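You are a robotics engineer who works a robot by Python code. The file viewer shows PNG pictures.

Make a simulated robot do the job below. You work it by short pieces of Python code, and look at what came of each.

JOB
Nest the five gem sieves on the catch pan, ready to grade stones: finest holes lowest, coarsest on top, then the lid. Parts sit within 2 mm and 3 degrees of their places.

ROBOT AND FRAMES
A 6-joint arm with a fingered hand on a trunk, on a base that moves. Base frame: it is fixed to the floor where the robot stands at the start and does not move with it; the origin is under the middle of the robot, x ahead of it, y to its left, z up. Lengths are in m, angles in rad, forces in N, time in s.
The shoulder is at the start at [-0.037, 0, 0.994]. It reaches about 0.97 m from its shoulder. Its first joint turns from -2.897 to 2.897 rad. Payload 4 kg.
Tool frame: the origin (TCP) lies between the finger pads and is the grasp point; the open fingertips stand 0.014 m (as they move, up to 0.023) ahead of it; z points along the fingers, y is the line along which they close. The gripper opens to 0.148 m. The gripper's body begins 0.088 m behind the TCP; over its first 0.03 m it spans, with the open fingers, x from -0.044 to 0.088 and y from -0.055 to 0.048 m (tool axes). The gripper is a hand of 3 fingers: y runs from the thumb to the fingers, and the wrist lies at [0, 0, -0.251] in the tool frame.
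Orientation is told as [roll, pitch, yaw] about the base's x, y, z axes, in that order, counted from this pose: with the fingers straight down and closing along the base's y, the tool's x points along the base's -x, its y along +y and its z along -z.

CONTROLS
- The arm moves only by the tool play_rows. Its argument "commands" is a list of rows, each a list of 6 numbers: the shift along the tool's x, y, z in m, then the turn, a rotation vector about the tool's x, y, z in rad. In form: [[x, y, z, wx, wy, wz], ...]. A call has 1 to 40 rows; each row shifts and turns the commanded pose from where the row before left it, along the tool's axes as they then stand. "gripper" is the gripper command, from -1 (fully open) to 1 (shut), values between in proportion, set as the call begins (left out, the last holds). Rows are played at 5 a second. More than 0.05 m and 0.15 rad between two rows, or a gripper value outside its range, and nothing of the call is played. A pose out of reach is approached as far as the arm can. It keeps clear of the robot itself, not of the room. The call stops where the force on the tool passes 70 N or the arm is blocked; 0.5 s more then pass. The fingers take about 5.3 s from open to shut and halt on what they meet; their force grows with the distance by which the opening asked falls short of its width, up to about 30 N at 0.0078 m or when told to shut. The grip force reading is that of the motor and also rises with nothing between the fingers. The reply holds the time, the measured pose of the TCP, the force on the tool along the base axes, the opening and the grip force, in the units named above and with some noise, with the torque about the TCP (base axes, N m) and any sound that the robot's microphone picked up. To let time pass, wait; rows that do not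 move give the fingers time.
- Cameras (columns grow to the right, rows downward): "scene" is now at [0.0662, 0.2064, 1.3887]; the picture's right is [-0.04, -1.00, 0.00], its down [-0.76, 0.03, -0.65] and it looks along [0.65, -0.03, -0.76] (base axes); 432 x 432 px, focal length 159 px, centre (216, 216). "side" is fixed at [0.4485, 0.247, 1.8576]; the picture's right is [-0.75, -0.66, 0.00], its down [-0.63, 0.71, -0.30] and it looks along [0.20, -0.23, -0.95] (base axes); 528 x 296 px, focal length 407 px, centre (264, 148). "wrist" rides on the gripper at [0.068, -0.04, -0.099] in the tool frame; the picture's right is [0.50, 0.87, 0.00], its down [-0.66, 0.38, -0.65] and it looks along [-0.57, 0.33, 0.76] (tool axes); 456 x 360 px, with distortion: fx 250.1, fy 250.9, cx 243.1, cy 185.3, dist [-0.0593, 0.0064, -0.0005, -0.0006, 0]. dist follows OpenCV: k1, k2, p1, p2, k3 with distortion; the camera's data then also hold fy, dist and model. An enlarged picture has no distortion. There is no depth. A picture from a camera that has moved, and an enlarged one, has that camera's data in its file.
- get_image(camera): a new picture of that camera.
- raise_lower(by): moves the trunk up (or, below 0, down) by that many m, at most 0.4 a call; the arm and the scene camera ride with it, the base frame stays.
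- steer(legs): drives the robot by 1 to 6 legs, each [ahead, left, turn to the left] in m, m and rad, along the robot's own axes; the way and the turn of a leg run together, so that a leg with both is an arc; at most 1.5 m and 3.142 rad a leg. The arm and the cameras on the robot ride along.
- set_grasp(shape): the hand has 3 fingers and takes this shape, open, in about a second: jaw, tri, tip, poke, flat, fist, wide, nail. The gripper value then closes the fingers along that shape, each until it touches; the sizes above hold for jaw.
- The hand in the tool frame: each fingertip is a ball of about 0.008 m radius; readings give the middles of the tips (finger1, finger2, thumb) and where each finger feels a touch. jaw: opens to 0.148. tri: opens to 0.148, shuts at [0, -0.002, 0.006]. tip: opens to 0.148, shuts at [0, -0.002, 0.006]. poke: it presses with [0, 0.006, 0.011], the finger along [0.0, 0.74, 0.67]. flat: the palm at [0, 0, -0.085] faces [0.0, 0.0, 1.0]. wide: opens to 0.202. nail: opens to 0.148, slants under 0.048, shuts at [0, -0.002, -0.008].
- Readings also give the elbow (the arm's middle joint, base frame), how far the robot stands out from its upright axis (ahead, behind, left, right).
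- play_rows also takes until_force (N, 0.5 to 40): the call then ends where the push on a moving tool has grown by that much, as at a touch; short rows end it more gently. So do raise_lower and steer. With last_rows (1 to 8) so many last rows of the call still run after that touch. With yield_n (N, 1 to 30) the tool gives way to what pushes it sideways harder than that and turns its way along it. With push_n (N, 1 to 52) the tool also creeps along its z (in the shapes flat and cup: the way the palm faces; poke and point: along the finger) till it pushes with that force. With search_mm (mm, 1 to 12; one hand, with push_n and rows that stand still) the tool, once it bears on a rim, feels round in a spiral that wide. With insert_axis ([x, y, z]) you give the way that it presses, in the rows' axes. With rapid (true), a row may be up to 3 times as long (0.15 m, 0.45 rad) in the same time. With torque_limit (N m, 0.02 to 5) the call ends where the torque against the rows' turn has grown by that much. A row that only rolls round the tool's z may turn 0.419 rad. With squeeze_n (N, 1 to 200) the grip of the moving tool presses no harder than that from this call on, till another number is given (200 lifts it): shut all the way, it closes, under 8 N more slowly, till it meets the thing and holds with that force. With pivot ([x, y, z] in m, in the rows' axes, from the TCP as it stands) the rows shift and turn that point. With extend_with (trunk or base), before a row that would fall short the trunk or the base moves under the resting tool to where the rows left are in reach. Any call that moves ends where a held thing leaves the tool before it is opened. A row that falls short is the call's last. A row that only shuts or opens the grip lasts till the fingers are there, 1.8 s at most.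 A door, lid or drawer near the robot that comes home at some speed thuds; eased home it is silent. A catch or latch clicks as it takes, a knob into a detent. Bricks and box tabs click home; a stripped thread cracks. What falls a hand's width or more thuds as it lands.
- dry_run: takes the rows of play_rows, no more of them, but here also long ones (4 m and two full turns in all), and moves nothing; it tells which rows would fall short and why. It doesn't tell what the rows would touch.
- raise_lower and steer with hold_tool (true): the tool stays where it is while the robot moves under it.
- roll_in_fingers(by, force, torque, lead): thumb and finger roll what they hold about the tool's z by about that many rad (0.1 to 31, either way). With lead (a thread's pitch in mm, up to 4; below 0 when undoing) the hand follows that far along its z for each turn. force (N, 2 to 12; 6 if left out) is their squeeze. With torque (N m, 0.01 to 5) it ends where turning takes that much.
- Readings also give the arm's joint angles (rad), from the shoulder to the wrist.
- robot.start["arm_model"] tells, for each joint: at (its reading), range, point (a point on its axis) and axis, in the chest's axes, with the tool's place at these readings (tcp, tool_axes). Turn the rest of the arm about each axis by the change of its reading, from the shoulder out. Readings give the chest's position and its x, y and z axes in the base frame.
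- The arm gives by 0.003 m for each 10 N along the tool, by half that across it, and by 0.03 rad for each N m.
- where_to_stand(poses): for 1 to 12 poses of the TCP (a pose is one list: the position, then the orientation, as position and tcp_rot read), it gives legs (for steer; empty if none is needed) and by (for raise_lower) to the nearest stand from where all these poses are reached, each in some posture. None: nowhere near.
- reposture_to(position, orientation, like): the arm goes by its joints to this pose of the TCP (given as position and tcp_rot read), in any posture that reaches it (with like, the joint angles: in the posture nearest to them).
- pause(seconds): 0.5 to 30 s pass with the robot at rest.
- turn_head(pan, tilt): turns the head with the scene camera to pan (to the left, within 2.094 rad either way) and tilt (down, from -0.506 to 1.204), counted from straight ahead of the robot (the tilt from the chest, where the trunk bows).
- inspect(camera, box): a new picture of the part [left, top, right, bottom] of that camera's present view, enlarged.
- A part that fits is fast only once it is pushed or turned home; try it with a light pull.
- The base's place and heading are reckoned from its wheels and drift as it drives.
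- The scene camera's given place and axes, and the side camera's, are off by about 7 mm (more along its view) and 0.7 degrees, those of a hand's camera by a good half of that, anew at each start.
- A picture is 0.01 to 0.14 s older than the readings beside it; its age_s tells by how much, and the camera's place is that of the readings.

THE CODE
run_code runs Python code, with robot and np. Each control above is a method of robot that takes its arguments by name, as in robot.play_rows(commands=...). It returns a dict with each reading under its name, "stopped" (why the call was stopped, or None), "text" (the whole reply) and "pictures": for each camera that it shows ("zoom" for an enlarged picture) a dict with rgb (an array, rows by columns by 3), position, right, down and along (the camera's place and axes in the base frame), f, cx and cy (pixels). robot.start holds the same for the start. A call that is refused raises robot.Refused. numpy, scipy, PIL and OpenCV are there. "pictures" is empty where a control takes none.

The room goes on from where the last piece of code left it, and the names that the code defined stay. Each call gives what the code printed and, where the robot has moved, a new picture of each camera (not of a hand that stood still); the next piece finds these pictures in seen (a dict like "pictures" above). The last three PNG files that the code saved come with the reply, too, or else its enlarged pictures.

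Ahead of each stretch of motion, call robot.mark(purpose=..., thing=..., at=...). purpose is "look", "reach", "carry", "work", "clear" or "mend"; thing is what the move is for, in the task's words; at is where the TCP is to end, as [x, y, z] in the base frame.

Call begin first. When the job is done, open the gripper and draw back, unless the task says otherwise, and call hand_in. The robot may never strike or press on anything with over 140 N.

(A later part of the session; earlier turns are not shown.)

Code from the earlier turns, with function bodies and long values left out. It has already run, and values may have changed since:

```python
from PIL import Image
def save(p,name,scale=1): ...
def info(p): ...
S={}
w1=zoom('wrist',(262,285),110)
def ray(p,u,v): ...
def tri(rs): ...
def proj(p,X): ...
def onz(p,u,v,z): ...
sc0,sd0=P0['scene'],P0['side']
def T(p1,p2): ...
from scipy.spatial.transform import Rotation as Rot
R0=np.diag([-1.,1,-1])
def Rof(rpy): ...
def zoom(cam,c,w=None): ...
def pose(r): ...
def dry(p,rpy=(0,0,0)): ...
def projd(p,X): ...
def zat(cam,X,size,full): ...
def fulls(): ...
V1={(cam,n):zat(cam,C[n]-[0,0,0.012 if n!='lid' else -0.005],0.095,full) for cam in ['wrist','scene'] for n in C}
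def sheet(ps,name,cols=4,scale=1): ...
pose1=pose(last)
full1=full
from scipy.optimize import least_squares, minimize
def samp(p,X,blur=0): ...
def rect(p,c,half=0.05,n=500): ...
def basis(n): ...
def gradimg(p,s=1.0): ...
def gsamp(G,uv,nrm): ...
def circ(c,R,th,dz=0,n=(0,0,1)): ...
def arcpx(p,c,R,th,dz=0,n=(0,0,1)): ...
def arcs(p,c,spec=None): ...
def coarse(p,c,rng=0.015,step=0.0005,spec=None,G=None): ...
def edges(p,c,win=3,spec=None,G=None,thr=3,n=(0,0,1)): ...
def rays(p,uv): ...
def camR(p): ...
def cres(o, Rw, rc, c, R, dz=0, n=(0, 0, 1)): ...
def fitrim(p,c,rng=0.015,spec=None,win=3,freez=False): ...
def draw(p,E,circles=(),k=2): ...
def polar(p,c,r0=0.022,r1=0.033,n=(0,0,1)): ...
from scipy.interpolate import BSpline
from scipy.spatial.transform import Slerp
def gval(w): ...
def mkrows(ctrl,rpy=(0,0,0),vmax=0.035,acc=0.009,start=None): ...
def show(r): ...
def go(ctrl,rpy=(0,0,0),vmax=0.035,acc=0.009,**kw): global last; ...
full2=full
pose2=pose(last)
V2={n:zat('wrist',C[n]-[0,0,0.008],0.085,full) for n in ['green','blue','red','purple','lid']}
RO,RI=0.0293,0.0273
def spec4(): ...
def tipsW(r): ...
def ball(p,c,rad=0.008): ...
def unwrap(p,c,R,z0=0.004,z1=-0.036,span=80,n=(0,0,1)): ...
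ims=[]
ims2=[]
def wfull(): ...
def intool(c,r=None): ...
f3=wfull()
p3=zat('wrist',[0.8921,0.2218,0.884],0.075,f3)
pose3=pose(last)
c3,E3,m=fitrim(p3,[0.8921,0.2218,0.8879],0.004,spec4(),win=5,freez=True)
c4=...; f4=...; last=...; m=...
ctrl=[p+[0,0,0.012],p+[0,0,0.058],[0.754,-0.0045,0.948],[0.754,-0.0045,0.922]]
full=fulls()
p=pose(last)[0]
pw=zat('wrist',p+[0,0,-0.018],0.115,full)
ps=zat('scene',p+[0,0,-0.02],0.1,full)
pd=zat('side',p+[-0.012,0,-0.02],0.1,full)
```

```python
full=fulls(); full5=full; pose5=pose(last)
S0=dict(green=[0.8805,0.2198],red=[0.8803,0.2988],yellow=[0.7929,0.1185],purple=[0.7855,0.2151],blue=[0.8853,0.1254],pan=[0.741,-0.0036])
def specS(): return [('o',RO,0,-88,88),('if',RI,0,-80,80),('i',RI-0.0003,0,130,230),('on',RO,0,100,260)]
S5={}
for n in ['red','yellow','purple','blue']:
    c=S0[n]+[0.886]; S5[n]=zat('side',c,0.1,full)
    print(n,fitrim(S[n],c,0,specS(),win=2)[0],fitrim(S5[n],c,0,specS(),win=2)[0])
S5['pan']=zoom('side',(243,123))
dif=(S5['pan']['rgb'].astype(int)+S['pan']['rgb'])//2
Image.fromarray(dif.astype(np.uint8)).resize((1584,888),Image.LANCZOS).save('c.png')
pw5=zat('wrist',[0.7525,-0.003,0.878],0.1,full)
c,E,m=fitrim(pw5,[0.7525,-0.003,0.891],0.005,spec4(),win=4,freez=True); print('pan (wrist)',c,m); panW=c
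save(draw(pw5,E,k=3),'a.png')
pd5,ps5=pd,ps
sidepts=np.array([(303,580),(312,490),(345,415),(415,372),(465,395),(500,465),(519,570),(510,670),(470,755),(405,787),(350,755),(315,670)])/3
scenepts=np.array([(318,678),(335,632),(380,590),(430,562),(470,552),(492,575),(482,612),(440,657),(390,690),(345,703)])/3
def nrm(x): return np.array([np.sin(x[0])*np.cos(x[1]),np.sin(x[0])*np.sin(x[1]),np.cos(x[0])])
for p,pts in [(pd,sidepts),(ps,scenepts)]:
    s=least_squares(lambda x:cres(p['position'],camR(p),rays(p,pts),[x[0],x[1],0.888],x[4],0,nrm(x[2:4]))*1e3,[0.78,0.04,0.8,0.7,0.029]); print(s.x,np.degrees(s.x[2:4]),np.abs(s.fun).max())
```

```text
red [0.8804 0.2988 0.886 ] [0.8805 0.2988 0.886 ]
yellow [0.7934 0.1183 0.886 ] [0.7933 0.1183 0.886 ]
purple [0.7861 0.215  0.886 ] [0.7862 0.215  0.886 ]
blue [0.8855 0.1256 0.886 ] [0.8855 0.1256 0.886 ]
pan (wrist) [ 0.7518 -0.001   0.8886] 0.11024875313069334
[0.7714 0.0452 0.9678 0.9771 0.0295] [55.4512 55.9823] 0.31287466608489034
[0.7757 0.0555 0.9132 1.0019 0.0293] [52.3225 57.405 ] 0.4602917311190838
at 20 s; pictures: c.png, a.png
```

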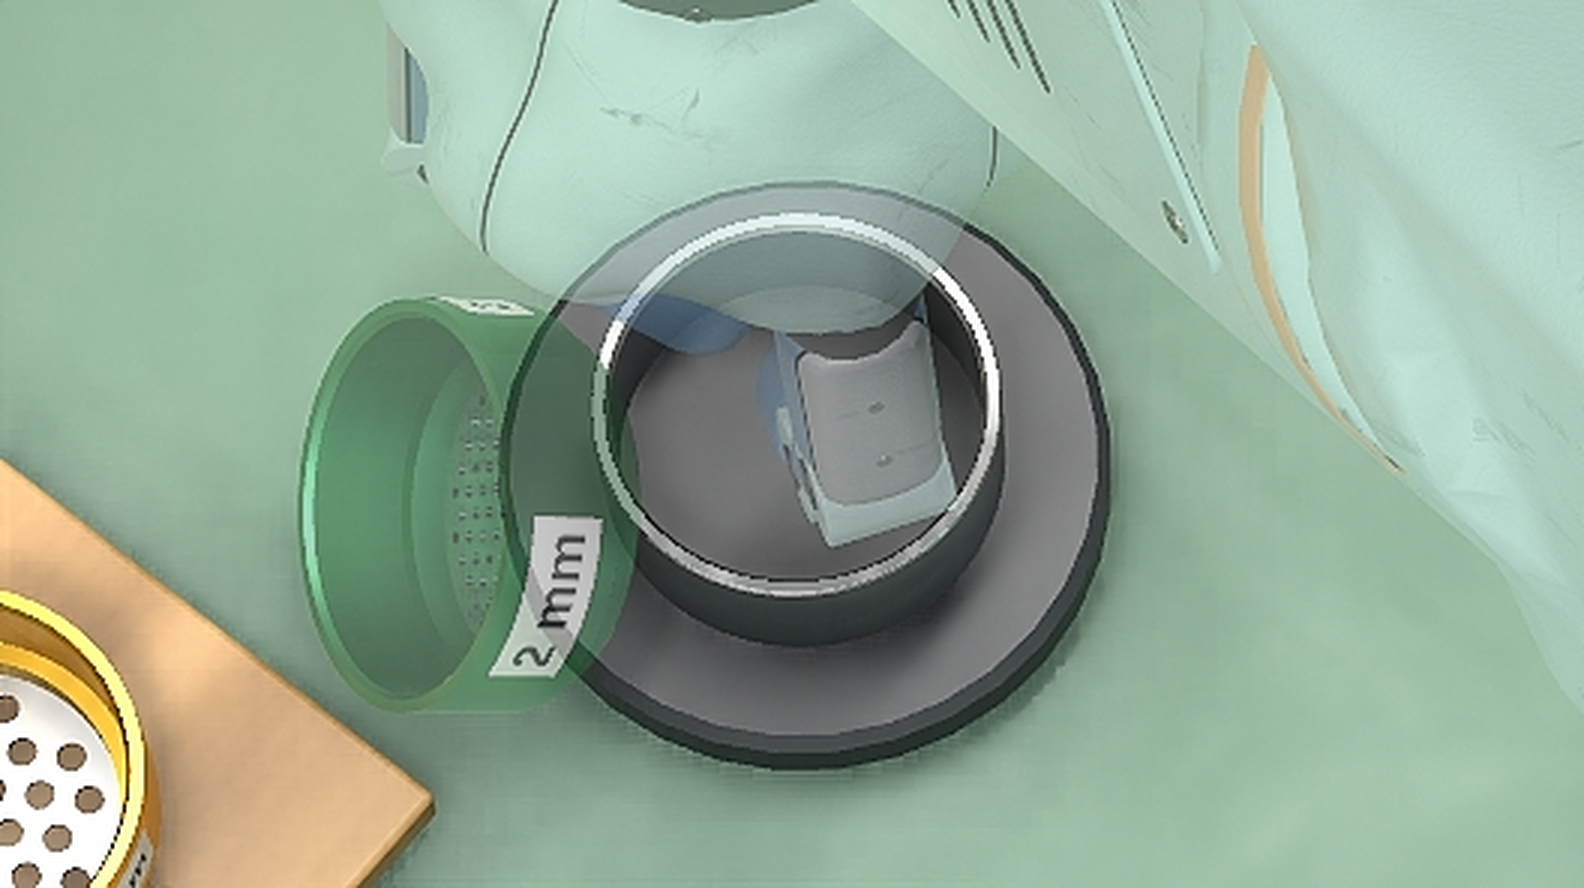

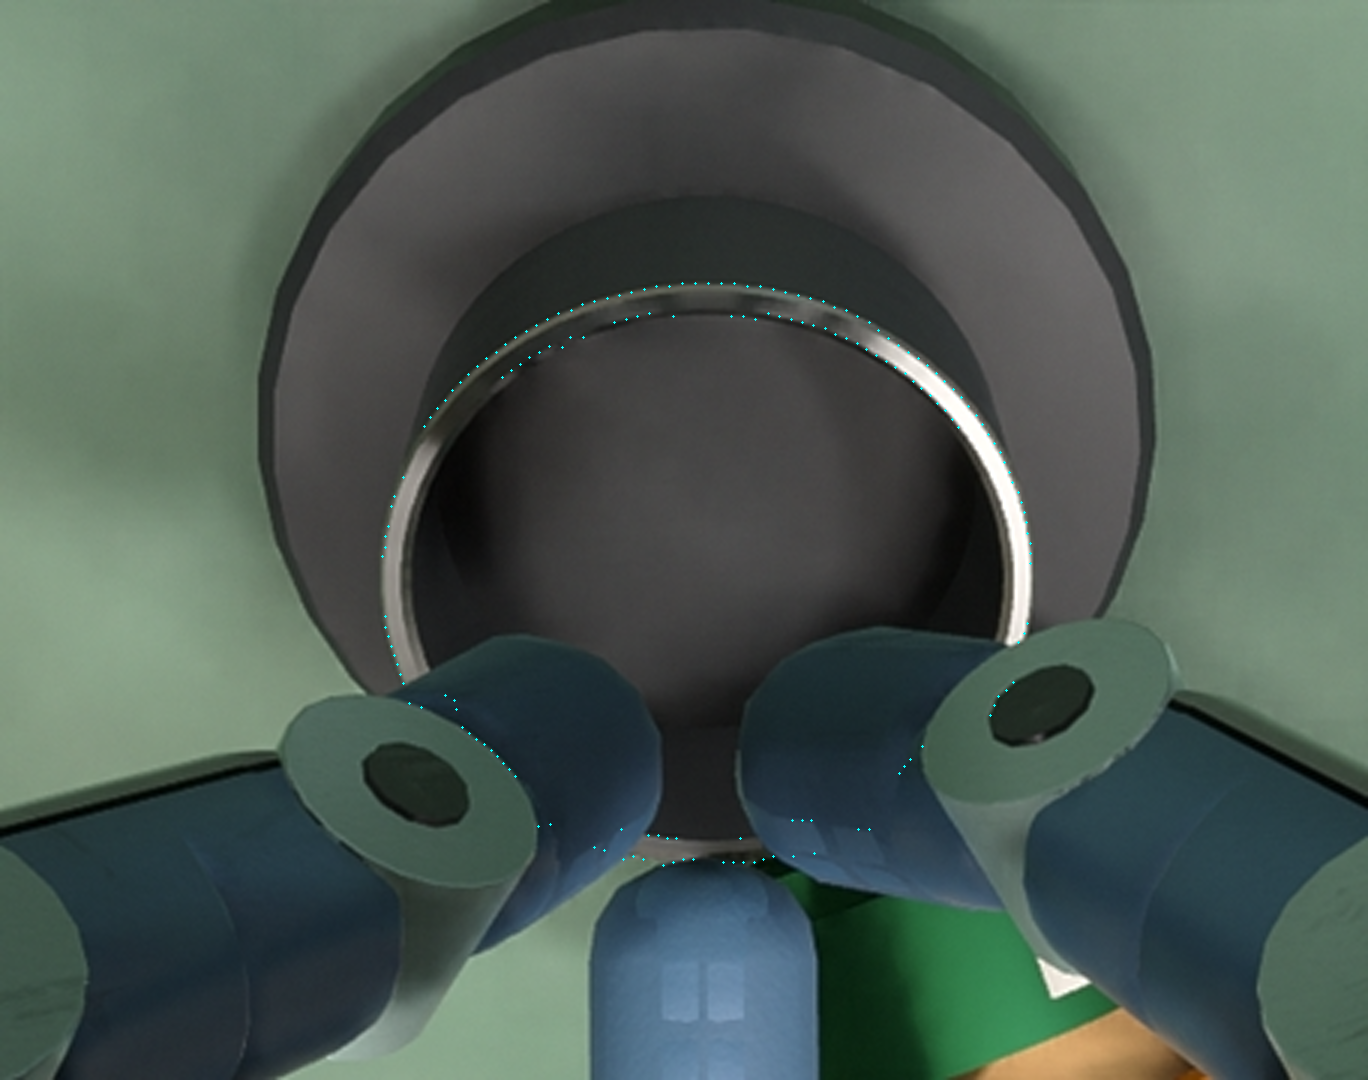

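```python
def toolcam(p,ps):
    q=dict(p); P,R=ps
    q['position']=R.T@(p['position']-P)
    for k in ('right','down','along'): q[k]=R.T@p[k]
    return q
def jointpos(p,ps,uv,fing,h):
    q=toolcam(p,ps); d=camR(q)@rays(q,np.array([uv],float))[0]; o=q['position']
    er=np.array([0,-1.,0]) if fing=='t' else np.array([0.866,0.5,0]); et=np.cross([0,0,1],er); et*=np.sign(et@o)
    X=o+d*(h-o@et)/(d@et); return np.array([X@er,X[2]])
for lab,p,ps,pts in [('open',full1['wrist'],pose1,[(47,103),(24,174),(429,102),(455,174)]),('73',full2['wrist'],pose2,[(130,138),(36,176),(364,123),(432,174)]),('55',f4['wrist'],pose3,[(151,145),(60,177),(347,130),(414,176)]),('15',full5['wrist'],pose5,[(198,163),(121,185),(290,151),(350,186)])]:
    print(lab,[jointpos(p,ps,uv,f,h) for uv,f,h in zip(pts,'ttff',[0.0102,0.0108,0.0102,0.0108])])
# board and table in the side camera, shifted to the hand's frame
for u in [(509,304),(668,429),(440,692),(275,549)]: print(onz(sd0,u[0]/3,u[1]/3,0.862)+[0.0113,0.0027,0.002])
save(unwrap(pw5,panW,RO,z1=-0.045),'a.png'); 
pp=V1['wrist','pan']; c1,_,_=fitrim(pp,[0.7555,-0.0035,0.8886],0.002,spec4(),win=3,freez=True); print(c1)
sheet([unwrap(pw5,panW,RO,z1=-0.045),unwrap(pp,c1,RO,z1=-0.045),unwrap(pp,c1,0.0455,z1=-0.045),{'rgb':rect(pw5,panW-[0,0,0.023],0.049,490)}],'a.png')
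```

```text
open [array([ 0.0786, -0.0232]), array([ 0.067 , -0.0538]), array([ 0.0782, -0.0217]), array([ 0.0673, -0.0538])]
73 [array([ 0.0515, -0.0217]), array([ 0.0652, -0.0526]), array([ 0.0586, -0.017 ]), array([ 0.0639, -0.0512])]
55 [array([ 0.0423, -0.0199]), array([ 0.0587, -0.0494]), array([ 0.0524, -0.0178]), array([ 0.0601, -0.0498])]
15 [array([ 0.0246, -0.0202]), array([ 0.045 , -0.0459]), array([ 0.0291, -0.0151]), array([ 0.0435, -0.0454])]
[0.9438 0.0821 0.864 ]
[0.7578 0.0737 0.864 ]
[0.7424 0.3576 0.864 ]
[0.9309 0.3675 0.864 ]
[ 0.7507 -0.0037  0.8943]
at 20 s; pictures: a.png
```

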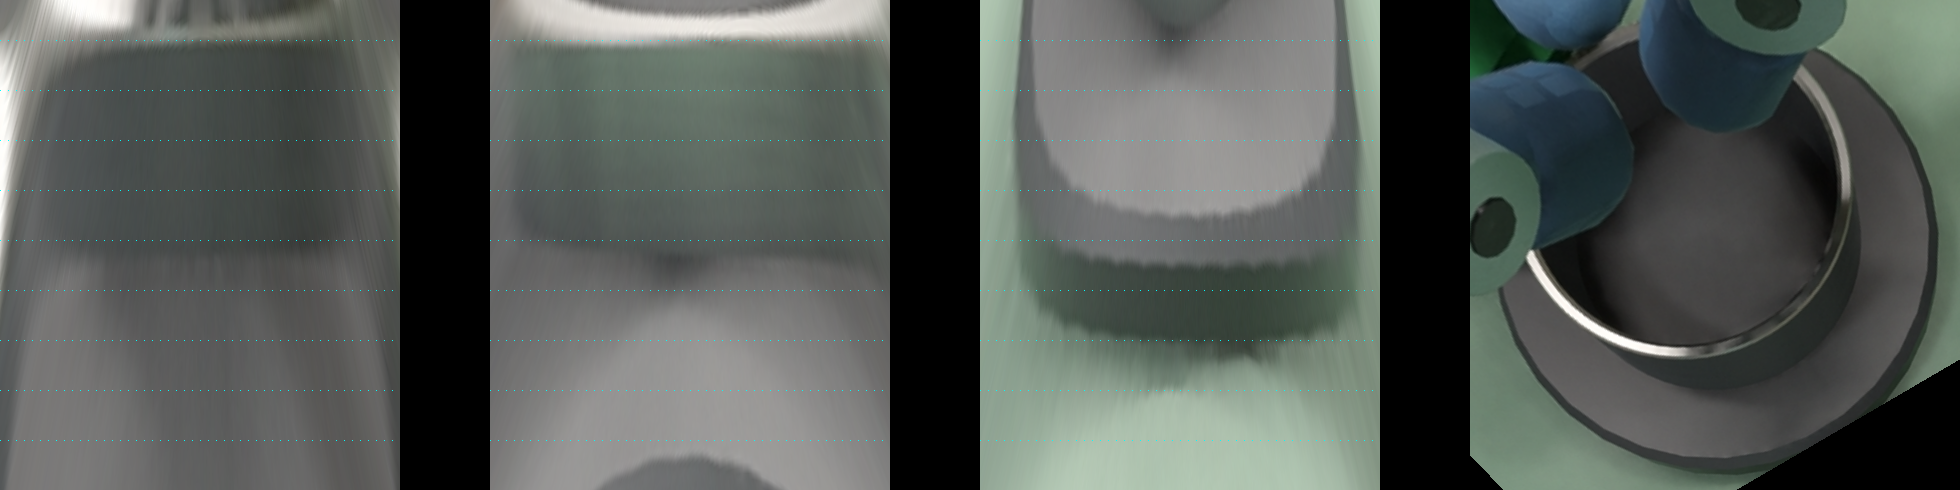

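```python
DCAM=np.array([-0.0015,-0.0002,0.0015])
def fixw(p,ps=None):
    q=dict(p); q['position']=p['position']+(ps or pose(last))[1]@DCAM; return q
Wd=dict(pan=np.array([0.7533,-0.0012,0.8871]))
for n,v in dict(red=[0.8804,0.2988],yellow=[0.7934,0.1183],purple=[0.7861,0.215],blue=[0.8855,0.1256]).items(): Wd[n]=np.array([v[0]+0.0127,v[1]+0.0025,0.8866])
ZT=0.8555
def shifted(p,d): q=dict(p); q['position']=p['position']+np.array(d); return q
qd=shifted(pd5,[0.0125,0.0025,0.0008]); qs=shifted(ps5,[0.0087,-0.0098,0.0008]); qw=fixw(pw,pose5)
wpts=np.array([(772,840),(830,825),(880,808),(940,786),(988,765)])/3
def f(x):
    return np.concatenate([cres(q['position'],camR(q),rays(q,pts),x[:3],RO,0,nrm(x[3:5])) for q,pts in [(qd,sidepts),(qs,scenepts),(qw,wpts)]])*1e3
s=least_squares(f,[0.783,0.047,0.889,0.94,0.98]); print(s.x,np.degrees(s.x[3:]),np.abs(s.fun).max())
gc,gn=s.x[:3],nrm(s.x[3:])
def handballs(rt=0.043):
    B=[]
    d=rt-0.044
    for a in np.radians([-90,30,150]):
        e=np.array([np.cos(a),np.sin(a),0])
        J=[(rt,0.006,0.0085),(0.055+d*0.9,-0.02,0.013),(0.064+d*0.5,-0.052,0.015),(0.038,-0.09,0.013)]
        for j0,j1 in zip(J[:-1],J[1:]):
            for t in np.linspace(0,1,5):
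                r_,z_,w=np.array(j0)*(1-t)+np.array(j1)*t; B.append(np.r_[e*r_+[0,0,z_],w])
    B+=[[0,0,-0.115,0.055],[0.078,-0.045,-0.11,0.027],[0,0,-0.251,0.07]]
    return np.array(B)
def dcyl(X,c,R,h,n=(0,0,1)):
    n=np.array(n,float); v=X-c; z=v@n; r=np.linalg.norm(v-np.outer(z,n),axis=1)
    a=r-R; b=np.abs(z+h/2)-h/2
    return np.minimum(np.maximum(a,b),0)+np.hypot(np.maximum(a,0),np.maximum(b,0))
def clear(p,R,rt=0.043,obs=('yellow','blue','purple','red')):
    B=handballs(rt); X=B[:,:3]@R.T+p; w=B[:,3]
    o={'table':(X[:,2]-ZT-w).min(),'wall':(1.005-X[:,0]-w).min(),'pan':(dcyl(X,Wd['pan'],RO,0.032)-w).min(),'base':(dcyl(X,Wd['pan']-[0,0,0.0215],0.0455,0.01)-w).min()}
    q=np.maximum(np.maximum(np.array([0.755,0.074,0.85])-X,X-np.array([0.945,0.36,0.8635])),0); o['board']=(np.linalg.norm(q,axis=1)-w).min()
    for n in obs: o[n]=(dcyl(X,Wd[n],RO,0.024)-w).min()
    return o
def Rtilt(t,az,psi): return Rot.from_rotvec(t*np.array([-np.sin(az),np.cos(az),0])).as_matrix()@Rof([0,0,psi])
def rpyof(R): return Rot.from_matrix(R@R0.T).as_euler('xyz')
def grasp_pose(t,az,psi,depth=0.010):
    R=Rtilt(t,az,psi); cen=gc-gn*depth; return cen-R[:,2]*0.006,R
for t in [54,50,46,42,38]:
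  for az in [57,50]:
    best=[]
    for psi in range(-60,0,4):
        p,R=grasp_pose(*np.radians([t,az,psi])); o=clear(p,R); best.append((min(o.values()),psi,o,p,R))
    m,psi,o,p,R=max(best,key=lambda b:b[0])
    print(t,az,psi,'rel',round(np.degrees(np.arccos(-R[:,2]@gn)),1),{k:round(v*1e3,1) for k,v in o.items() if v<0.03},dry(p,rpyof(R))['text'].split('\n')[0][:90],'|',dry(p-0.03*R[:,2],rpyof(R))['text'].split('\n')[0][:90])
```

```text
[0.7834 0.0473 0.8896 0.9414 0.9903] [53.9356 56.7396] 1.6912236200849768
54 57 -28 rel 0.2 {'table': np.float64(-0.2), 'pan': np.float64(22.8), 'base': np.float64(18.0), 'board': np.float64(-1.4), 'yellow': np.float64(0.4), 'blue': np.float64(22.0)} every row is in reach | every row is in reach
54 50 -28 rel 5.4 {'table': np.float64(-3.5), 'wall': np.float64(22.4), 'pan': np.float64(22.2), 'base': np.float64(15.9), 'board': np.float64(1.4), 'yellow': np.float64(0.1), 'blue': np.float64(18.9)} every row is in reach | would fall short: row 1 (row 1: the arm is stretched; short by 0.008 m and 0.087 rad; no c
50 57 -24 rel 3.9 {'table': np.float64(-1.0), 'pan': np.float64(20.7), 'base': np.float64(18.7), 'board': np.float64(1.5), 'yellow': np.float64(7.0), 'blue': np.float64(22.6)} every row is in reach | every row is in reach
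50 50 -32 rel 6.6 {'table': np.float64(-0.5), 'wall': np.float64(29.5), 'pan': np.float64(20.8), 'base': np.float64(16.7), 'board': np.float64(-0.6), 'yellow': np.float64(-0.8), 'blue': np.float64(26.7)} every row is in reach | would fall short: row 1 (row 1: joint 5 at its end (1 is at the shoulder); short by 0.003 
46 57 -24 rel 7.9 {'table': np.float64(0.3), 'pan': np.float64(18.7), 'base': np.float64(19.5), 'board': np.float64(1.8), 'yellow': np.float64(9.8), 'blue': np.float64(25.6)} every row is in reach | every row is in reach
46 50 -32 rel 9.5 {'table': np.float64(0.7), 'pan': np.float64(18.8), 'base': np.float64(18.0), 'board': np.float64(0.2), 'yellow': np.float64(1.7)} every row is in reach | every row is in reach
42 57 -24 rel 11.9 {'table': np.float64(1.6), 'pan': np.float64(16.6), 'base': np.float64(20.3), 'board': np.float64(2.2), 'yellow': np.float64(12.1), 'blue': np.float64(27.8)} every row is in reach | every row is in reach
42 50 -32 rel 12.9 {'table': np.float64(2.0), 'pan': np.float64(16.6), 'base': np.float64(19.2), 'board': np.float64(1.0), 'yellow': np.float64(4.5)} every row is in reach | every row is in reach
38 57 -24 rel 15.9 {'table': np.float64(3.1), 'pan': np.float64(14.3), 'base': np.float64(21.1), 'board': np.float64(2.8), 'yellow': np.float64(14.6)} every row is in reach | every row is in reach
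38 50 -28 rel 16.6 {'table': np.float64(2.0), 'pan': np.float64(14.0), 'base': np.float64(21.4), 'board': np.float64(3.6), 'yellow': np.float64(10.9)} every row is in reach | every row is in reach
at 20 s; pictures: scene, wrist, side
```

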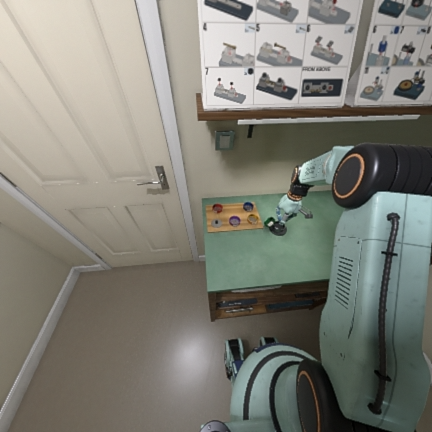

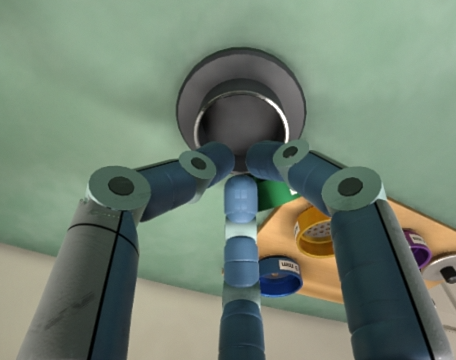

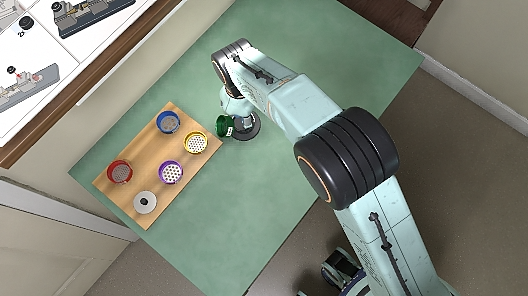

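```python
cmd=pose(last)
def mkpath(ctrl,R1,vmax=0.03,acc=0.007,rotwin=(0,1),start=None,nmin=1):
    p0,Rc=start or cmd
    P=np.array([p0]+[np.array(c,float) for c in ctrl]); k=min(2,len(P)-1)
    t=np.r_[[0]*k,np.linspace(0,1,len(P)-k+1),[1]*k]; Q=BSpline(t,P,k)(np.linspace(0,1,2001))
    s=np.r_[0,np.cumsum(np.linalg.norm(np.diff(Q,axis=0),axis=1))]; L=s[-1]
    v=min(vmax,np.sqrt(L*acc)); ta=v/acc; Tt=L/v+ta; n=max(nmin,int(np.ceil(Tt))); tt=np.arange(1,n+1)/n*Tt
    ss=np.where(tt<ta,0.5*acc*tt**2,np.where(tt>Tt-ta,L-0.5*acc*(Tt-tt)**2,v*(tt-ta/2)))
    pts=np.stack([np.interp(ss,s,Q[:,i]) for i in range(3)],1)
    u=np.clip((ss/L-rotwin[0])/(rotwin[1]-rotwin[0]),0,1)
    Rs=Slerp([0,1],Rot.from_matrix([Rc,Rc if R1 is None else R1]))(u).as_matrix()
    return pts,Rs
def torows(pts,Rs):
    rows=[];pp,Rp=cmd
    for q,R in zip(pts,Rs):
        rows.append([float(x) for x in np.r_[Rp.T@(q-pp),Rot.from_matrix(Rp.T@R).as_rotvec()]]); pp,Rp=q,R
    return rows
def go(ctrl,R1=None,vmax=0.03,acc=0.007,rotwin=(0,1),nmin=1,still=0,**kw):
    global last,cmd
    pts,Rs=mkpath(ctrl,R1,vmax,acc,rotwin,nmin=nmin); rows=torows(pts,Rs)
    d=robot.dry_run(commands=rows)['text']
    if not d.startswith('every'): raise RuntimeError(d)
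    last=robot.play_rows(commands=rows+[[0]*6]*still,**kw); show(last)
    cmd=pose(last) if last['stopped'] else (pts[-1],Rs[-1])
    print('   meas-cmd',(pose(last)[0]-cmd[0])*1e3,Rot.from_matrix(pose(last)[1]@cmd[1].T).as_rotvec())
    return last
pg,Rg=grasp_pose(*np.radians([50,57,-26])); up=-Rg[:,1]
pg=pg+0.0035*up
print(pg,{k:round(v*1e3,1) for k,v in clear(pg,Rg,0.0415).items()})
pre=pg-0.028*Rg[:,2]+[0,0,0.008]
ctrl=[cmd[0]+[0,0,0.04],pre+[0,0,0.035],pre]
pts,Rs=mkpath(ctrl,Rg,0.011,0.004,(0.05,0.97))
B=handballs(0.0415)
for q,R in zip(pts,Rs):
    o=clear(q,R,0.0415); o['green']=(dcyl(B[:,:3]@R.T+q,gc,RO,0.024,gn)-B[:,3]).min(); print(q,{k:round(float(v)*1e3,1) for k,v in o.items() if v<0.025})
rows=torows(pts,Rs); print(np.linalg.norm(np.array(rows)[:,3:],axis=1).max(),robot.dry_run(commands=rows)['text'])
```

```text
[0.7806 0.0423 0.8903] {'table': np.float64(3.3), 'wall': np.float64(49.6), 'pan': np.float64(22.4), 'base': np.float64(16.6), 'board': np.float64(4.0), 'yellow': np.float64(7.2), 'blue': np.float64(27.2), 'purple': np.float64(53.9), 'red': np.float64(108.8)}
[ 0.7515 -0.0015  0.9268] {'green': 4.3}
[ 0.7517 -0.0012  0.9327] {'green': 8.9}
[0.7528 0.0005 0.9421] {'green': 15.6}
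[0.7557 0.0048 0.9515] {'green': 22.3}
[0.7606 0.0123 0.9574] {}
[0.7665 0.0212 0.9591] {}
[0.7724 0.0301 0.9579] {}
[0.7782 0.0389 0.955 ] {}
[0.7835 0.0469 0.9501] {}
[0.7879 0.0535 0.9428] {}
[0.7908 0.0579 0.9334] {}
[0.792  0.0598 0.924 ] {'yellow': 23.2, 'green': 20.6}
[0.7923 0.0602 0.9182] {'yellow': 17.0, 'green': 17.5}
[0.7923 0.0603 0.9163] {'yellow': 15.3, 'green': 16.5}
0.09507067323664953 every row is in reach
fingertips at the last pose, as now bent (base frame): [[0.784, 0.063, 0.909], [0.799, 0.054, 0.908], [0.788, 0.05, 0.921]]
at 20 s; pictures: scene, wrist, side
```

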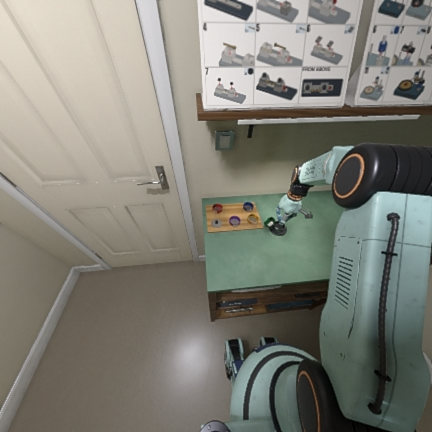

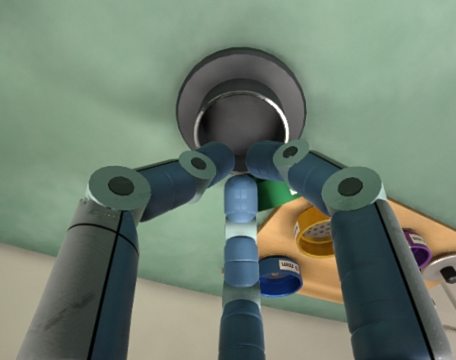

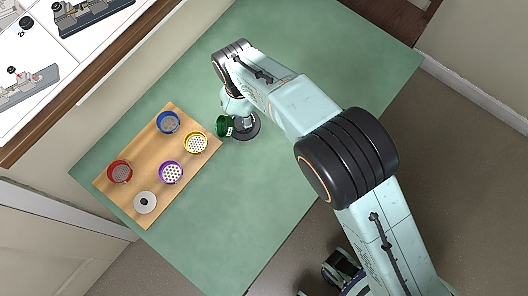

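```python
robot.mark(purpose='mend',thing='slipped 2 mm sieve (green)',at=[float(x) for x in pg])
go(ctrl,Rg,0.011,0.004,(0.05,0.97),gripper=gval(0.069))
def arcs(p,c,spec=None,n=(0,0,1)):
    e1,e2,n=basis(n); v=np.asarray(c)-p['position']; az=np.arctan2(v@e2,v@e1)
    return [(k,R,dz,az+np.radians(np.arange(a0,a1+.1,2.))) for k,R,dz,a0,a1 in (spec or spec4())]
def edges(p,c,win=3,spec=None,G=None,thr=3,n=(0,0,1)):
    G=G or gradimg(p,1.0); out={}; s=np.arange(-win,win+.01,0.1)
    for k,R,dz,th in arcs(p,c,spec,n):
        uv,nr=arcpx(p,c,R,th,dz,n); q=uv[:,None]+nr[:,None]*s[None,:,None]
        g=gsamp(G,q,nr[:,None]); j=g.argmax(1); H,W=p['rgb'].shape[:2]
        ok=(g.max(1)>thr)&(j>0)&(j<len(s)-1)&(uv[:,0]>win+2)&(uv[:,1]>win+2)&(uv[:,0]<W-win-2)&(uv[:,1]<H-win-2)
        out[k]=np.vstack([out.get(k,np.zeros((0,2))),q[np.arange(len(th)),j][ok]])
    return out
def spec5(): return spec4()+[('b',RO,-0.018,125,235)]
def coarse3(p,c,n,rng,spec,dr=0.004):
    G=gradimg(p,2.0); c=np.array(c,float)
    for rg,st,dd in [(rng,0.0005,np.arange(-dr,dr+1e-6,0.002)),(0.0006,0.0002,np.arange(-0.0015,0.0016,0.00075))]:
        e1,e2,v=basis(c-p['position']); g=np.arange(-rg,rg+1e-9,st)
        D=np.stack(np.meshgrid(g,g,dd,indexing='ij'),-1).reshape(-1,3)@np.array([e1,e2,v]); sc=np.zeros(len(D))
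        for k,R,dz,th in arcs(p,c,spec,n):
            th=th[::2]; _,nr=arcpx(p,c,R,th,dz,n)
            sc+=np.minimum(gsamp(G,projd(p,circ(c,R,th,dz,n)[None]+D[:,None]),nr[None]),8).sum(1)
        c=c+D[np.argmax(sc)]
    return c
def fit5(p,c,n=(0,0,1),rng=0.004,spec=None,freen=True,wins=(5,4,3)):
    spec=spec or spec5(); n=np.array(n,float); c=np.array(c,float)
    if rng: c=coarse3(p,c,n,rng,spec)
    G=gradimg(p); sp={a[0]:a for a in spec}
    for w in wins:
        E=edges(p,c,w,spec,G,2,n); rr={k:rays(p,v) for k,v in E.items()}; e1,e2,n=basis(n)
        nn=lambda x:n+(e1*x[3]+e2*x[4])*0.02*freen
        f=lambda x:np.concatenate([cres(p['position'],camR(p),rr[k],c+x[:3]*1e-3,sp[k][1],sp[k][2],nn(x)) for k in rr])*1e3
        s=least_squares(f,np.zeros(5),loss='cauchy',f_scale=0.1); n2=nn(s.x); c=c+s.x[:3]*1e-3; n=n2/np.linalg.norm(n2)
    return c,n,E,np.median(np.abs(s.fun))
full=fulls(); pw6=fixw(zat('wrist',gc-gn*0.006,0.08,full))
c,n,E,m=fit5(pw6,gc,gn,0.006); print(c,n,m,gc,gn)
save(draw(pw6,E),'a.png'); save(zat('scene',gc+[0,0,0.02],0.15,full),'b.png',2.5)
```

```text
time_s: 23.5 | position: [0.7948, 0.0601, 0.9165] | tcp_rot: [-0.869, 0.095, -0.499] | force: [0.0, -0.2, -0.4] | wrist_torque: [0.01, 0.03, -0.01] | width: 0.0685 | gripper_force: 0.0 | fingertips: [[0.0369, 0.0207, 0.0062], [-0.0368, 0.0204, 0.0055], [-0.0003, -0.0413, 0.0064]] | joint angles: [-0.119, 1.211, 0.0, 0.602, -0.663, 1.792, -0.942] | elbow: [0.5632, 0.1804, 1.1719] | joints allow a turn about the tool's z of: [3.84, -1.92] | chest position: [0.165, 0.1421, 1.1264] | stops so far: 1
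   meas-cmd [ 2.4759 -0.1533  0.236 ] [ 0.0007  0.0013 -0.0018]
[0.7848 0.0489 0.8906] [0.4665 0.678  0.5681] 0.07591003266520358 [0.7834 0.0473 0.8896] [0.4433 0.6759 0.5887]
at 24 s; pictures: scene, wrist, side, a.png, b.png
```

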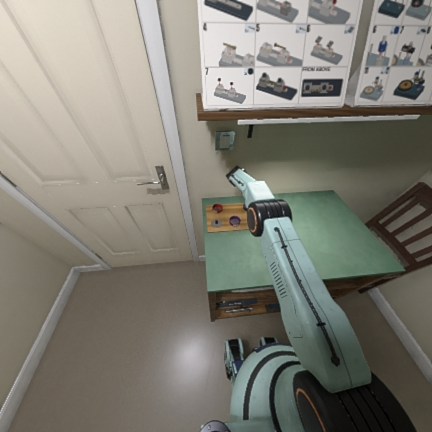

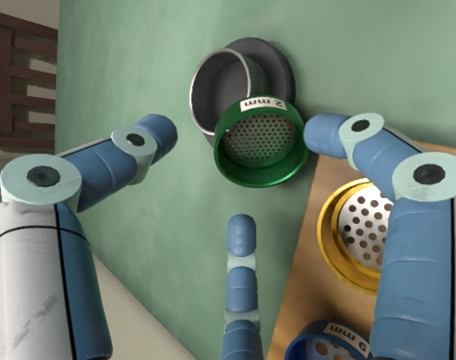

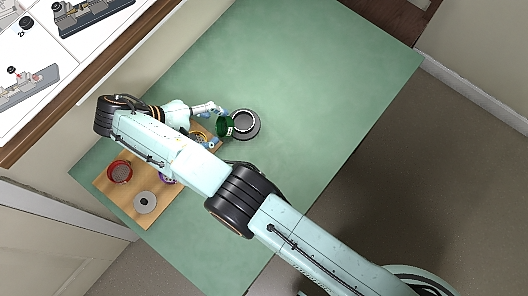

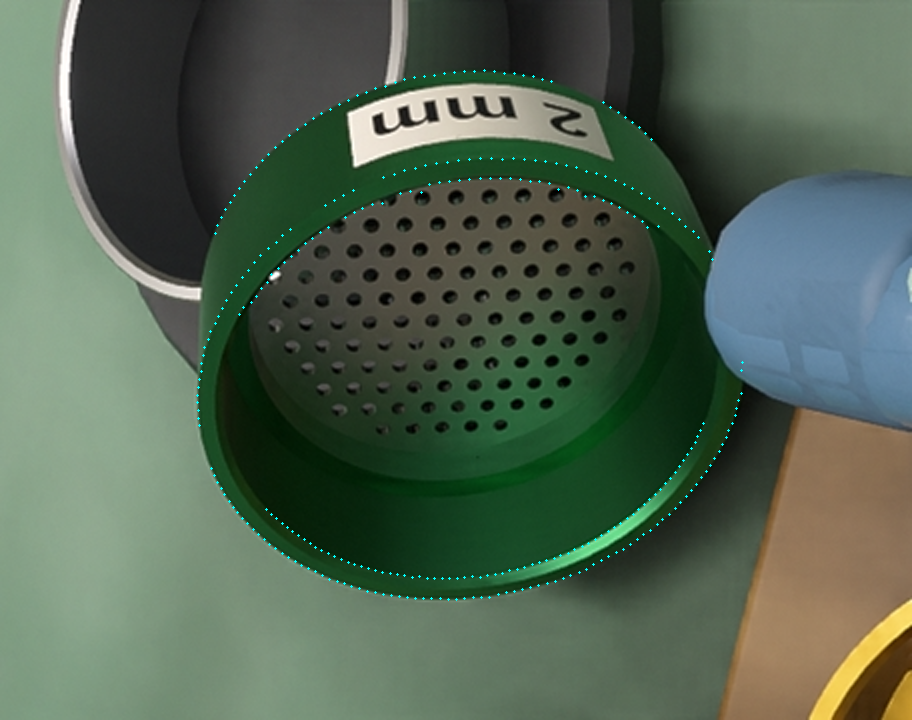

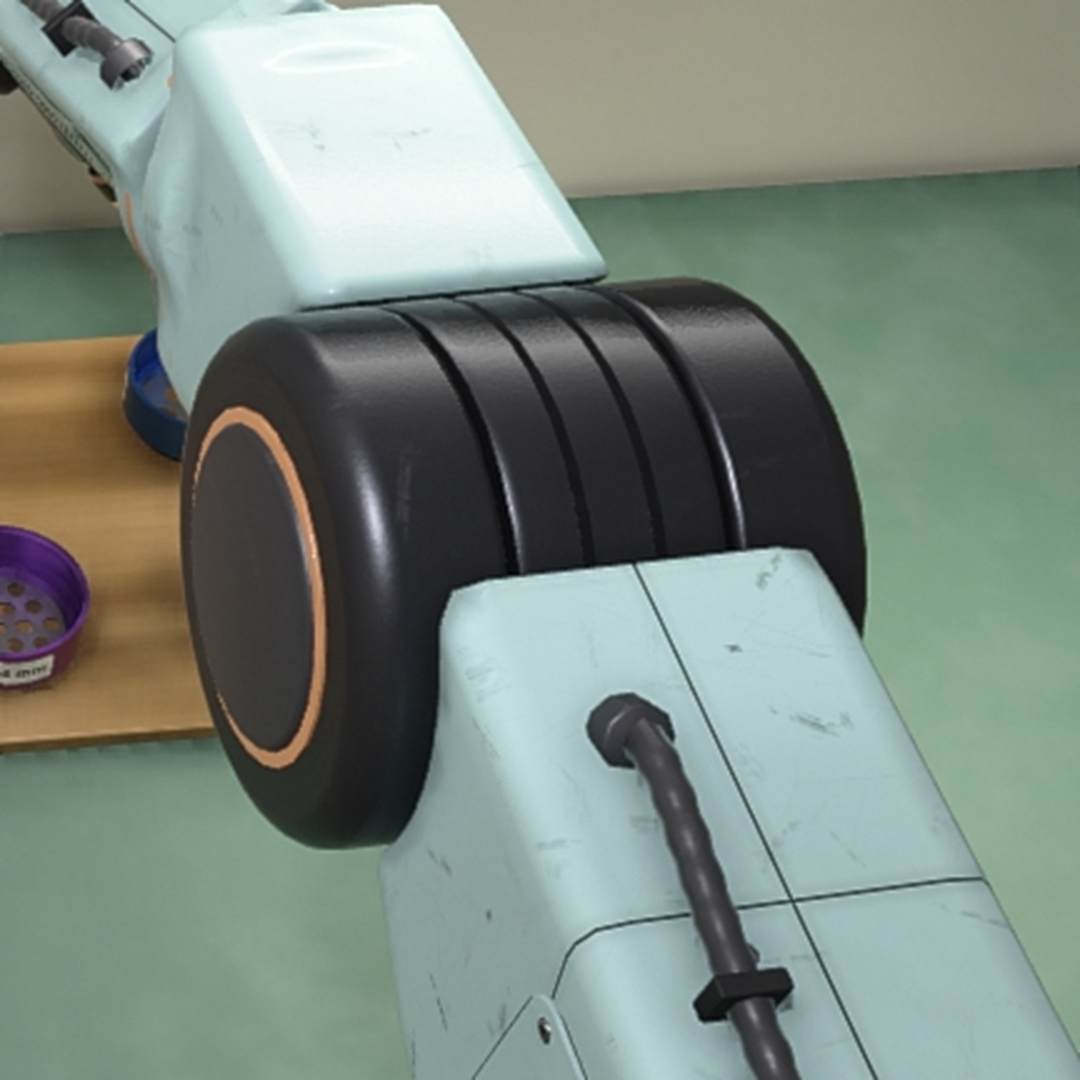

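```python
gc,gn=c,n
def sync():
    global cmd
    cmd=(pose(last)[0],cmd[1])
sync()
pg,Rg=grasp_pose(*np.radians([52,56,-27]),depth=0.0115); up=-Rg[:,1]; pg=pg+0.0035*up
print(pg,{k:round(float(v)*1e3,1) for k,v in clear(pg,Rg,0.042).items()})
ctrl=[pg+0.02*gn+[0,0,0.001],pg]
pts,Rs=mkpath(ctrl,Rg,0.005,0.003,(0,0.5))
for q,R in zip(pts,Rs):
    o=clear(q,R,0.042); o['green']=(dcyl(B[:,:3]@R.T+q,gc,RO,0.024,gn)-B[:,3]).min(); print(q,{k:round(float(v)*1e3,1) for k,v in o.items() if v<0.015})
robot.mark(purpose='mend',thing='slipped 2 mm sieve (green)',at=[float(x) for x in pg])
go(ctrl,Rg,0.005,0.003,(0,0.5),until_force=4)
full=fulls(); p7=fixw(zat('wrist',gc-gn*0.006,0.08,full))
c,n,E,m=fit5(p7,gc,gn,0.004); print(c,n,m,intool(c),pose(last)[1].T@n)
save(draw(p7,E),'a.png'); save(zat('side',gc+[-0.012,0,0.0],0.11,full),'b.png',2.5)
```

```text
[0.7813 0.043  0.8905] {'table': 2.9, 'wall': 43.1, 'pan': 24.0, 'base': 16.8, 'board': 3.3, 'yellow': 4.6, 'blue': 25.6, 'purple': 51.2, 'red': 101.3}
[0.7944 0.0598 0.9153] {'yellow': 13.4, 'green': 13.4}
[0.7931 0.0585 0.9117] {'yellow': 11.1, 'green': 10.4}
[0.7915 0.0567 0.9076] {'yellow': 8.4, 'green': 7.0}
[0.7897 0.0545 0.9038] {'yellow': 6.8, 'green': 4.0}
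[0.7877 0.052  0.9003] {'table': 12.7, 'board': 11.7, 'yellow': 5.5, 'green': 2.0}
[0.7857 0.0493 0.8969] {'table': 9.3, 'board': 8.3, 'yellow': 5.1, 'green': 1.6}
[0.7837 0.0464 0.8938] {'table': 6.2, 'board': 5.3, 'yellow': 4.7, 'green': 1.9}
[0.7819 0.0438 0.8913] {'table': 3.7, 'board': 3.6, 'yellow': 4.6, 'green': 2.0}
[0.7813 0.043  0.8905] {'table': 2.9, 'board': 3.3, 'yellow': 4.6, 'green': 2.0}
time_s: 25.7 | position: [0.7803, 0.042, 0.8905] | tcp_rot: [-0.902, 0.099, -0.52] | force: [-0.4, 0.1, -0.2] | wrist_torque: [0.01, 0.04, 0.0] | width: 0.0686 | gripper_force: 0.1 | fingertips: [[0.0369, 0.0207, 0.0062], [-0.0368, 0.0204, 0.0055], [-0.0003, -0.0413, 0.0064]] | joint angles: [-0.098, 1.22, 0.0, 0.688, -0.675, 1.742, -0.894] | elbow: [0.5655, 0.1727, 1.1653] | joints allow a turn about the tool's z of: [3.84, -2.094] | chest position: [0.165, 0.142, 1.1264] | stops so far: 1
   meas-cmd [-0.9737 -0.9613  0.0123] [ 0.0031  0.0015 -0.0022]
[0.7852 0.0494 0.8889] [0.4639 0.6785 0.5696] 0.06981534644111856 [-0.0007  0.0067 -0.006 ] [-0.0089  0.0582 -0.9983]
at 26 s; pictures: scene, wrist, side, a.png, b.png
```

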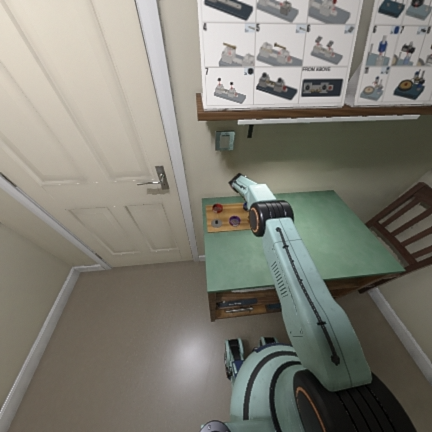

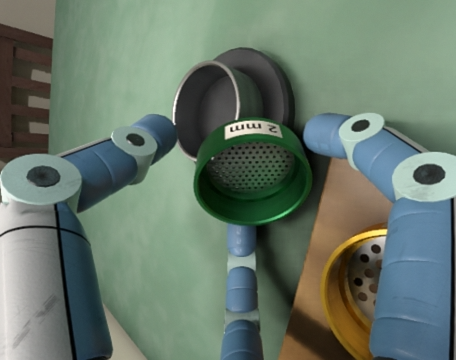

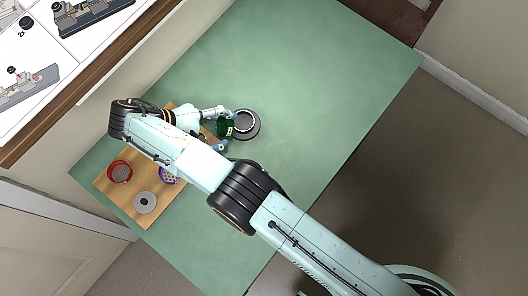

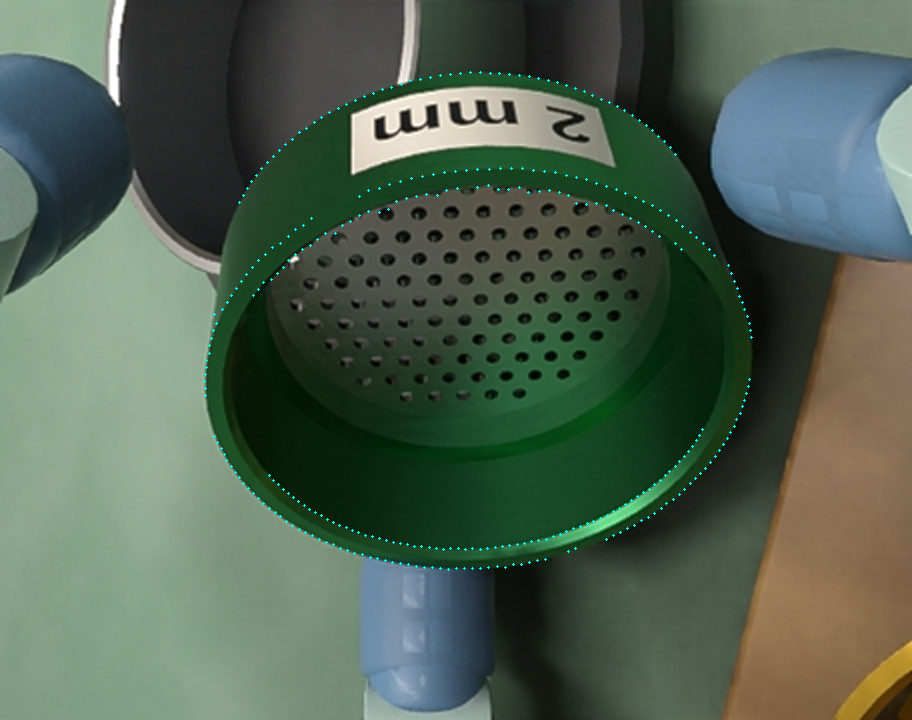

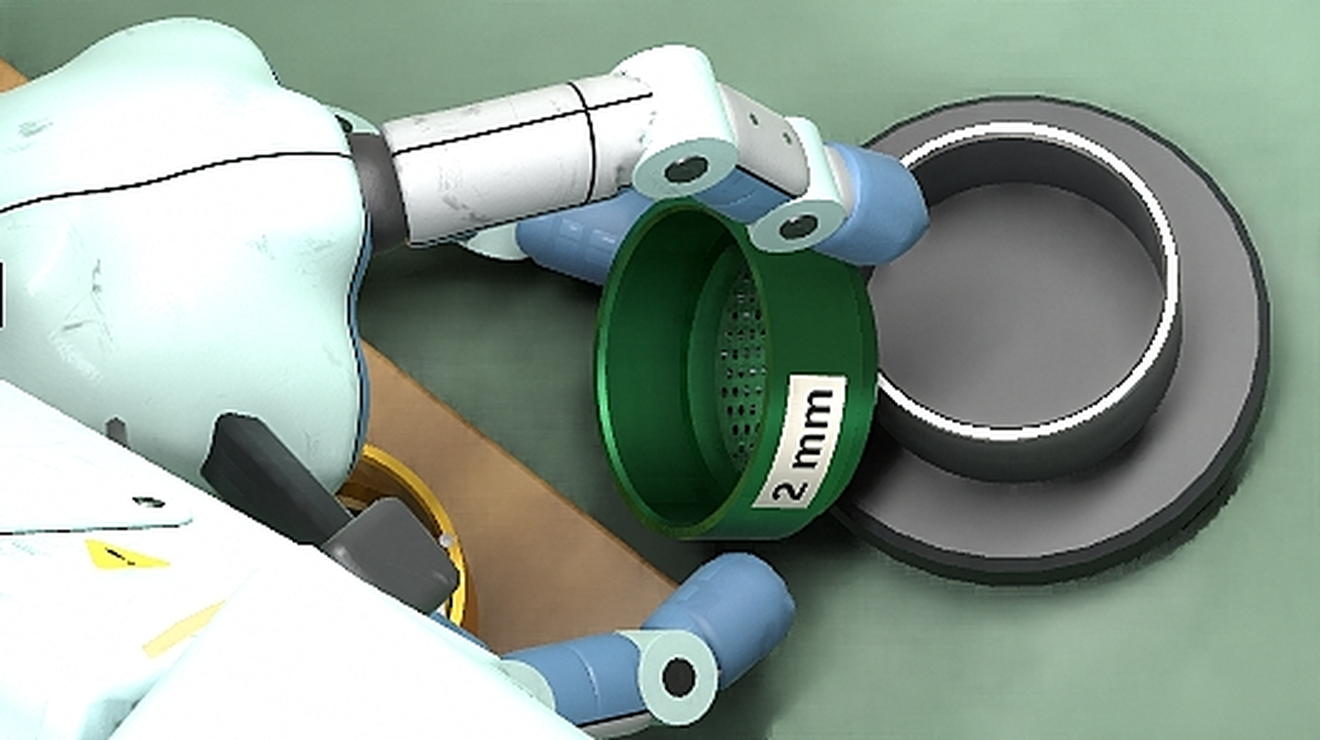

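```python
def inhand(ct,nt=(0,0,-1),rng=0.004,name=None):
    P,R=pose(last); c=P+R@np.array(ct); n=R@np.array(nt,float)
    p=fixw(zat('wrist',c-n*0.006,0.078,wfull()))
    c,n,E,m=fit5(p,c,n,rng); ct,nt=R.T@(c-P),R.T@n
    print('in hand',ct*1e3,'tilt deg',np.degrees(nt[:2]),'res',round(m,3))
    if name: save(draw(p,E),name)
    return ct,nt
ct,nt=intool(c),pose(last)[1].T@n
last=robot.play_rows(commands=[[0]*6],gripper=1,squeeze_n=20); show(last)
ct,nt=inhand(ct-[0,0.002,0],nt,0.006,'a.png')
ct,nt=inhand(ct,nt,0.002)
```

```text
time_s: 27.4 | position: [0.7804, 0.0419, 0.8908] | tcp_rot: [-0.902, 0.098, -0.517] | force: [-0.3, 0.0, -0.2] | mean force: [0.03, -0.05, 0.23] | wrist_torque: [0.01, -0.02, 0.04] | width: 0.0498 | gripper_force: 19.8 | fingertips: [[0.0335, 0.0191, 0.0057], [-0.0324, 0.0179, 0.0061], [0.0005, -0.0258, 0.0048]] | touch: [[0.0284, 0.017, 0.0048], [-0.0272, 0.018, 0.0059], [0.0006, -0.0204, 0.0047]] | joint angles: [-0.098, 1.218, 0.0, 0.689, -0.675, 1.74, -0.894] | elbow: [0.5655, 0.1727, 1.1653] | joints allow a turn about the tool's z of: [3.84, -2.094] | chest position: [0.1651, 0.142, 1.1264] | stops so far: 1
in hand [ 0.7206  7.7173 -7.6457] tilt deg [0.8519 3.5696] res 0.071
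in hand [ 0.7815  7.6944 -7.7099] tilt deg [0.8169 3.6026] res 0.071
at 27 s; pictures: scene, wrist, side, a.png
```

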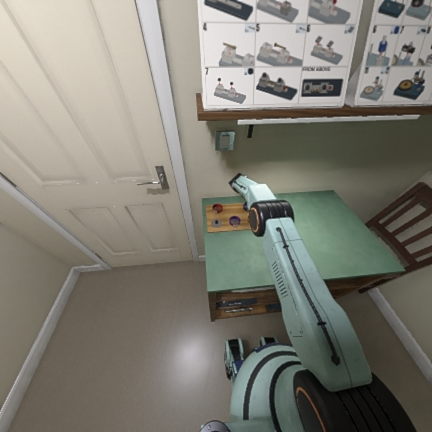

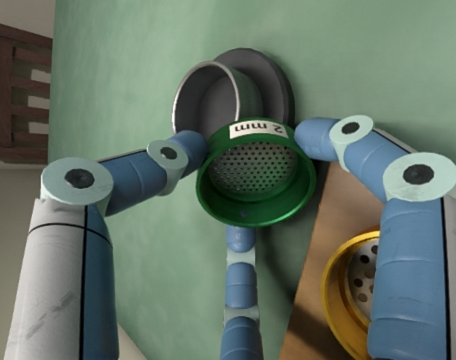

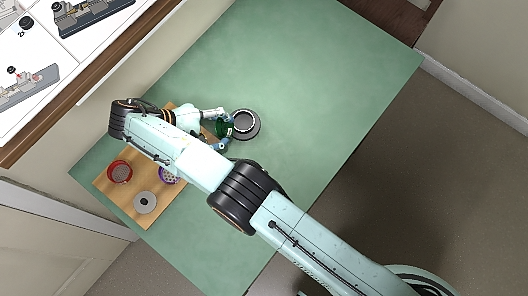

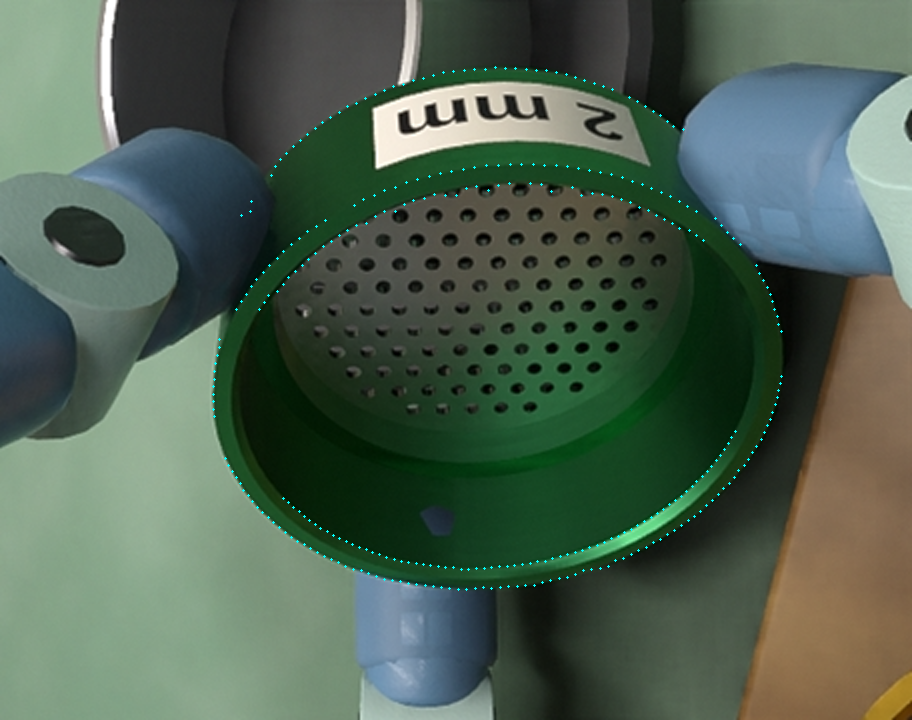

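```python
sync()
robot.mark(purpose='mend',thing='slipped 2 mm sieve (green): lift it and check the grip',at=[float(x) for x in cmd[0]+[0.002,0.002,0.01]])
go([cmd[0]+[0.002,0.002,0.010]],None,0.005,0.004)
ct,nt=inhand(ct,nt,0.004,'a.png')
ct,nt=inhand(ct,nt,0.004,'b.png')
```

```text
time_s: 28.7 | position: [0.7815, 0.0434, 0.9008] | tcp_rot: [-0.902, 0.099, -0.519] | force: [-0.3, 0.2, -0.7] | wrist_torque: [0.02, 0.0, -0.01] | width: 0.0498 | gripper_force: 19.9 | fingertips: [[0.0331, 0.019, 0.0059], [-0.0321, 0.019, 0.0058], [0.0005, -0.0258, 0.0048]] | touch: [[0.0282, 0.0174, 0.0058], [-0.0277, 0.0169, 0.0062], [-0.0003, -0.0211, 0.0063]] | joint angles: [-0.099, 1.206, 0.0, 0.686, -0.675, 1.754, -0.902] | elbow: [0.5672, 0.1739, 1.1701] | joints allow a turn about the tool's z of: [3.84, -2.094] | chest position: [0.1652, 0.142, 1.1264] | stops so far: 1
   meas-cmd [-0.9 -0.5  0. ] [ 0.0031  0.0015 -0.0012]
in hand [ 0.3735  6.5174 -6.7542] tilt deg [0.9284 3.5938] res 0.074
in hand [ 0.4119  6.5337 -6.7951] tilt deg [0.9347 3.6634] res 0.072
at 29 s; pictures: scene, wrist, side, a.png, b.png
```

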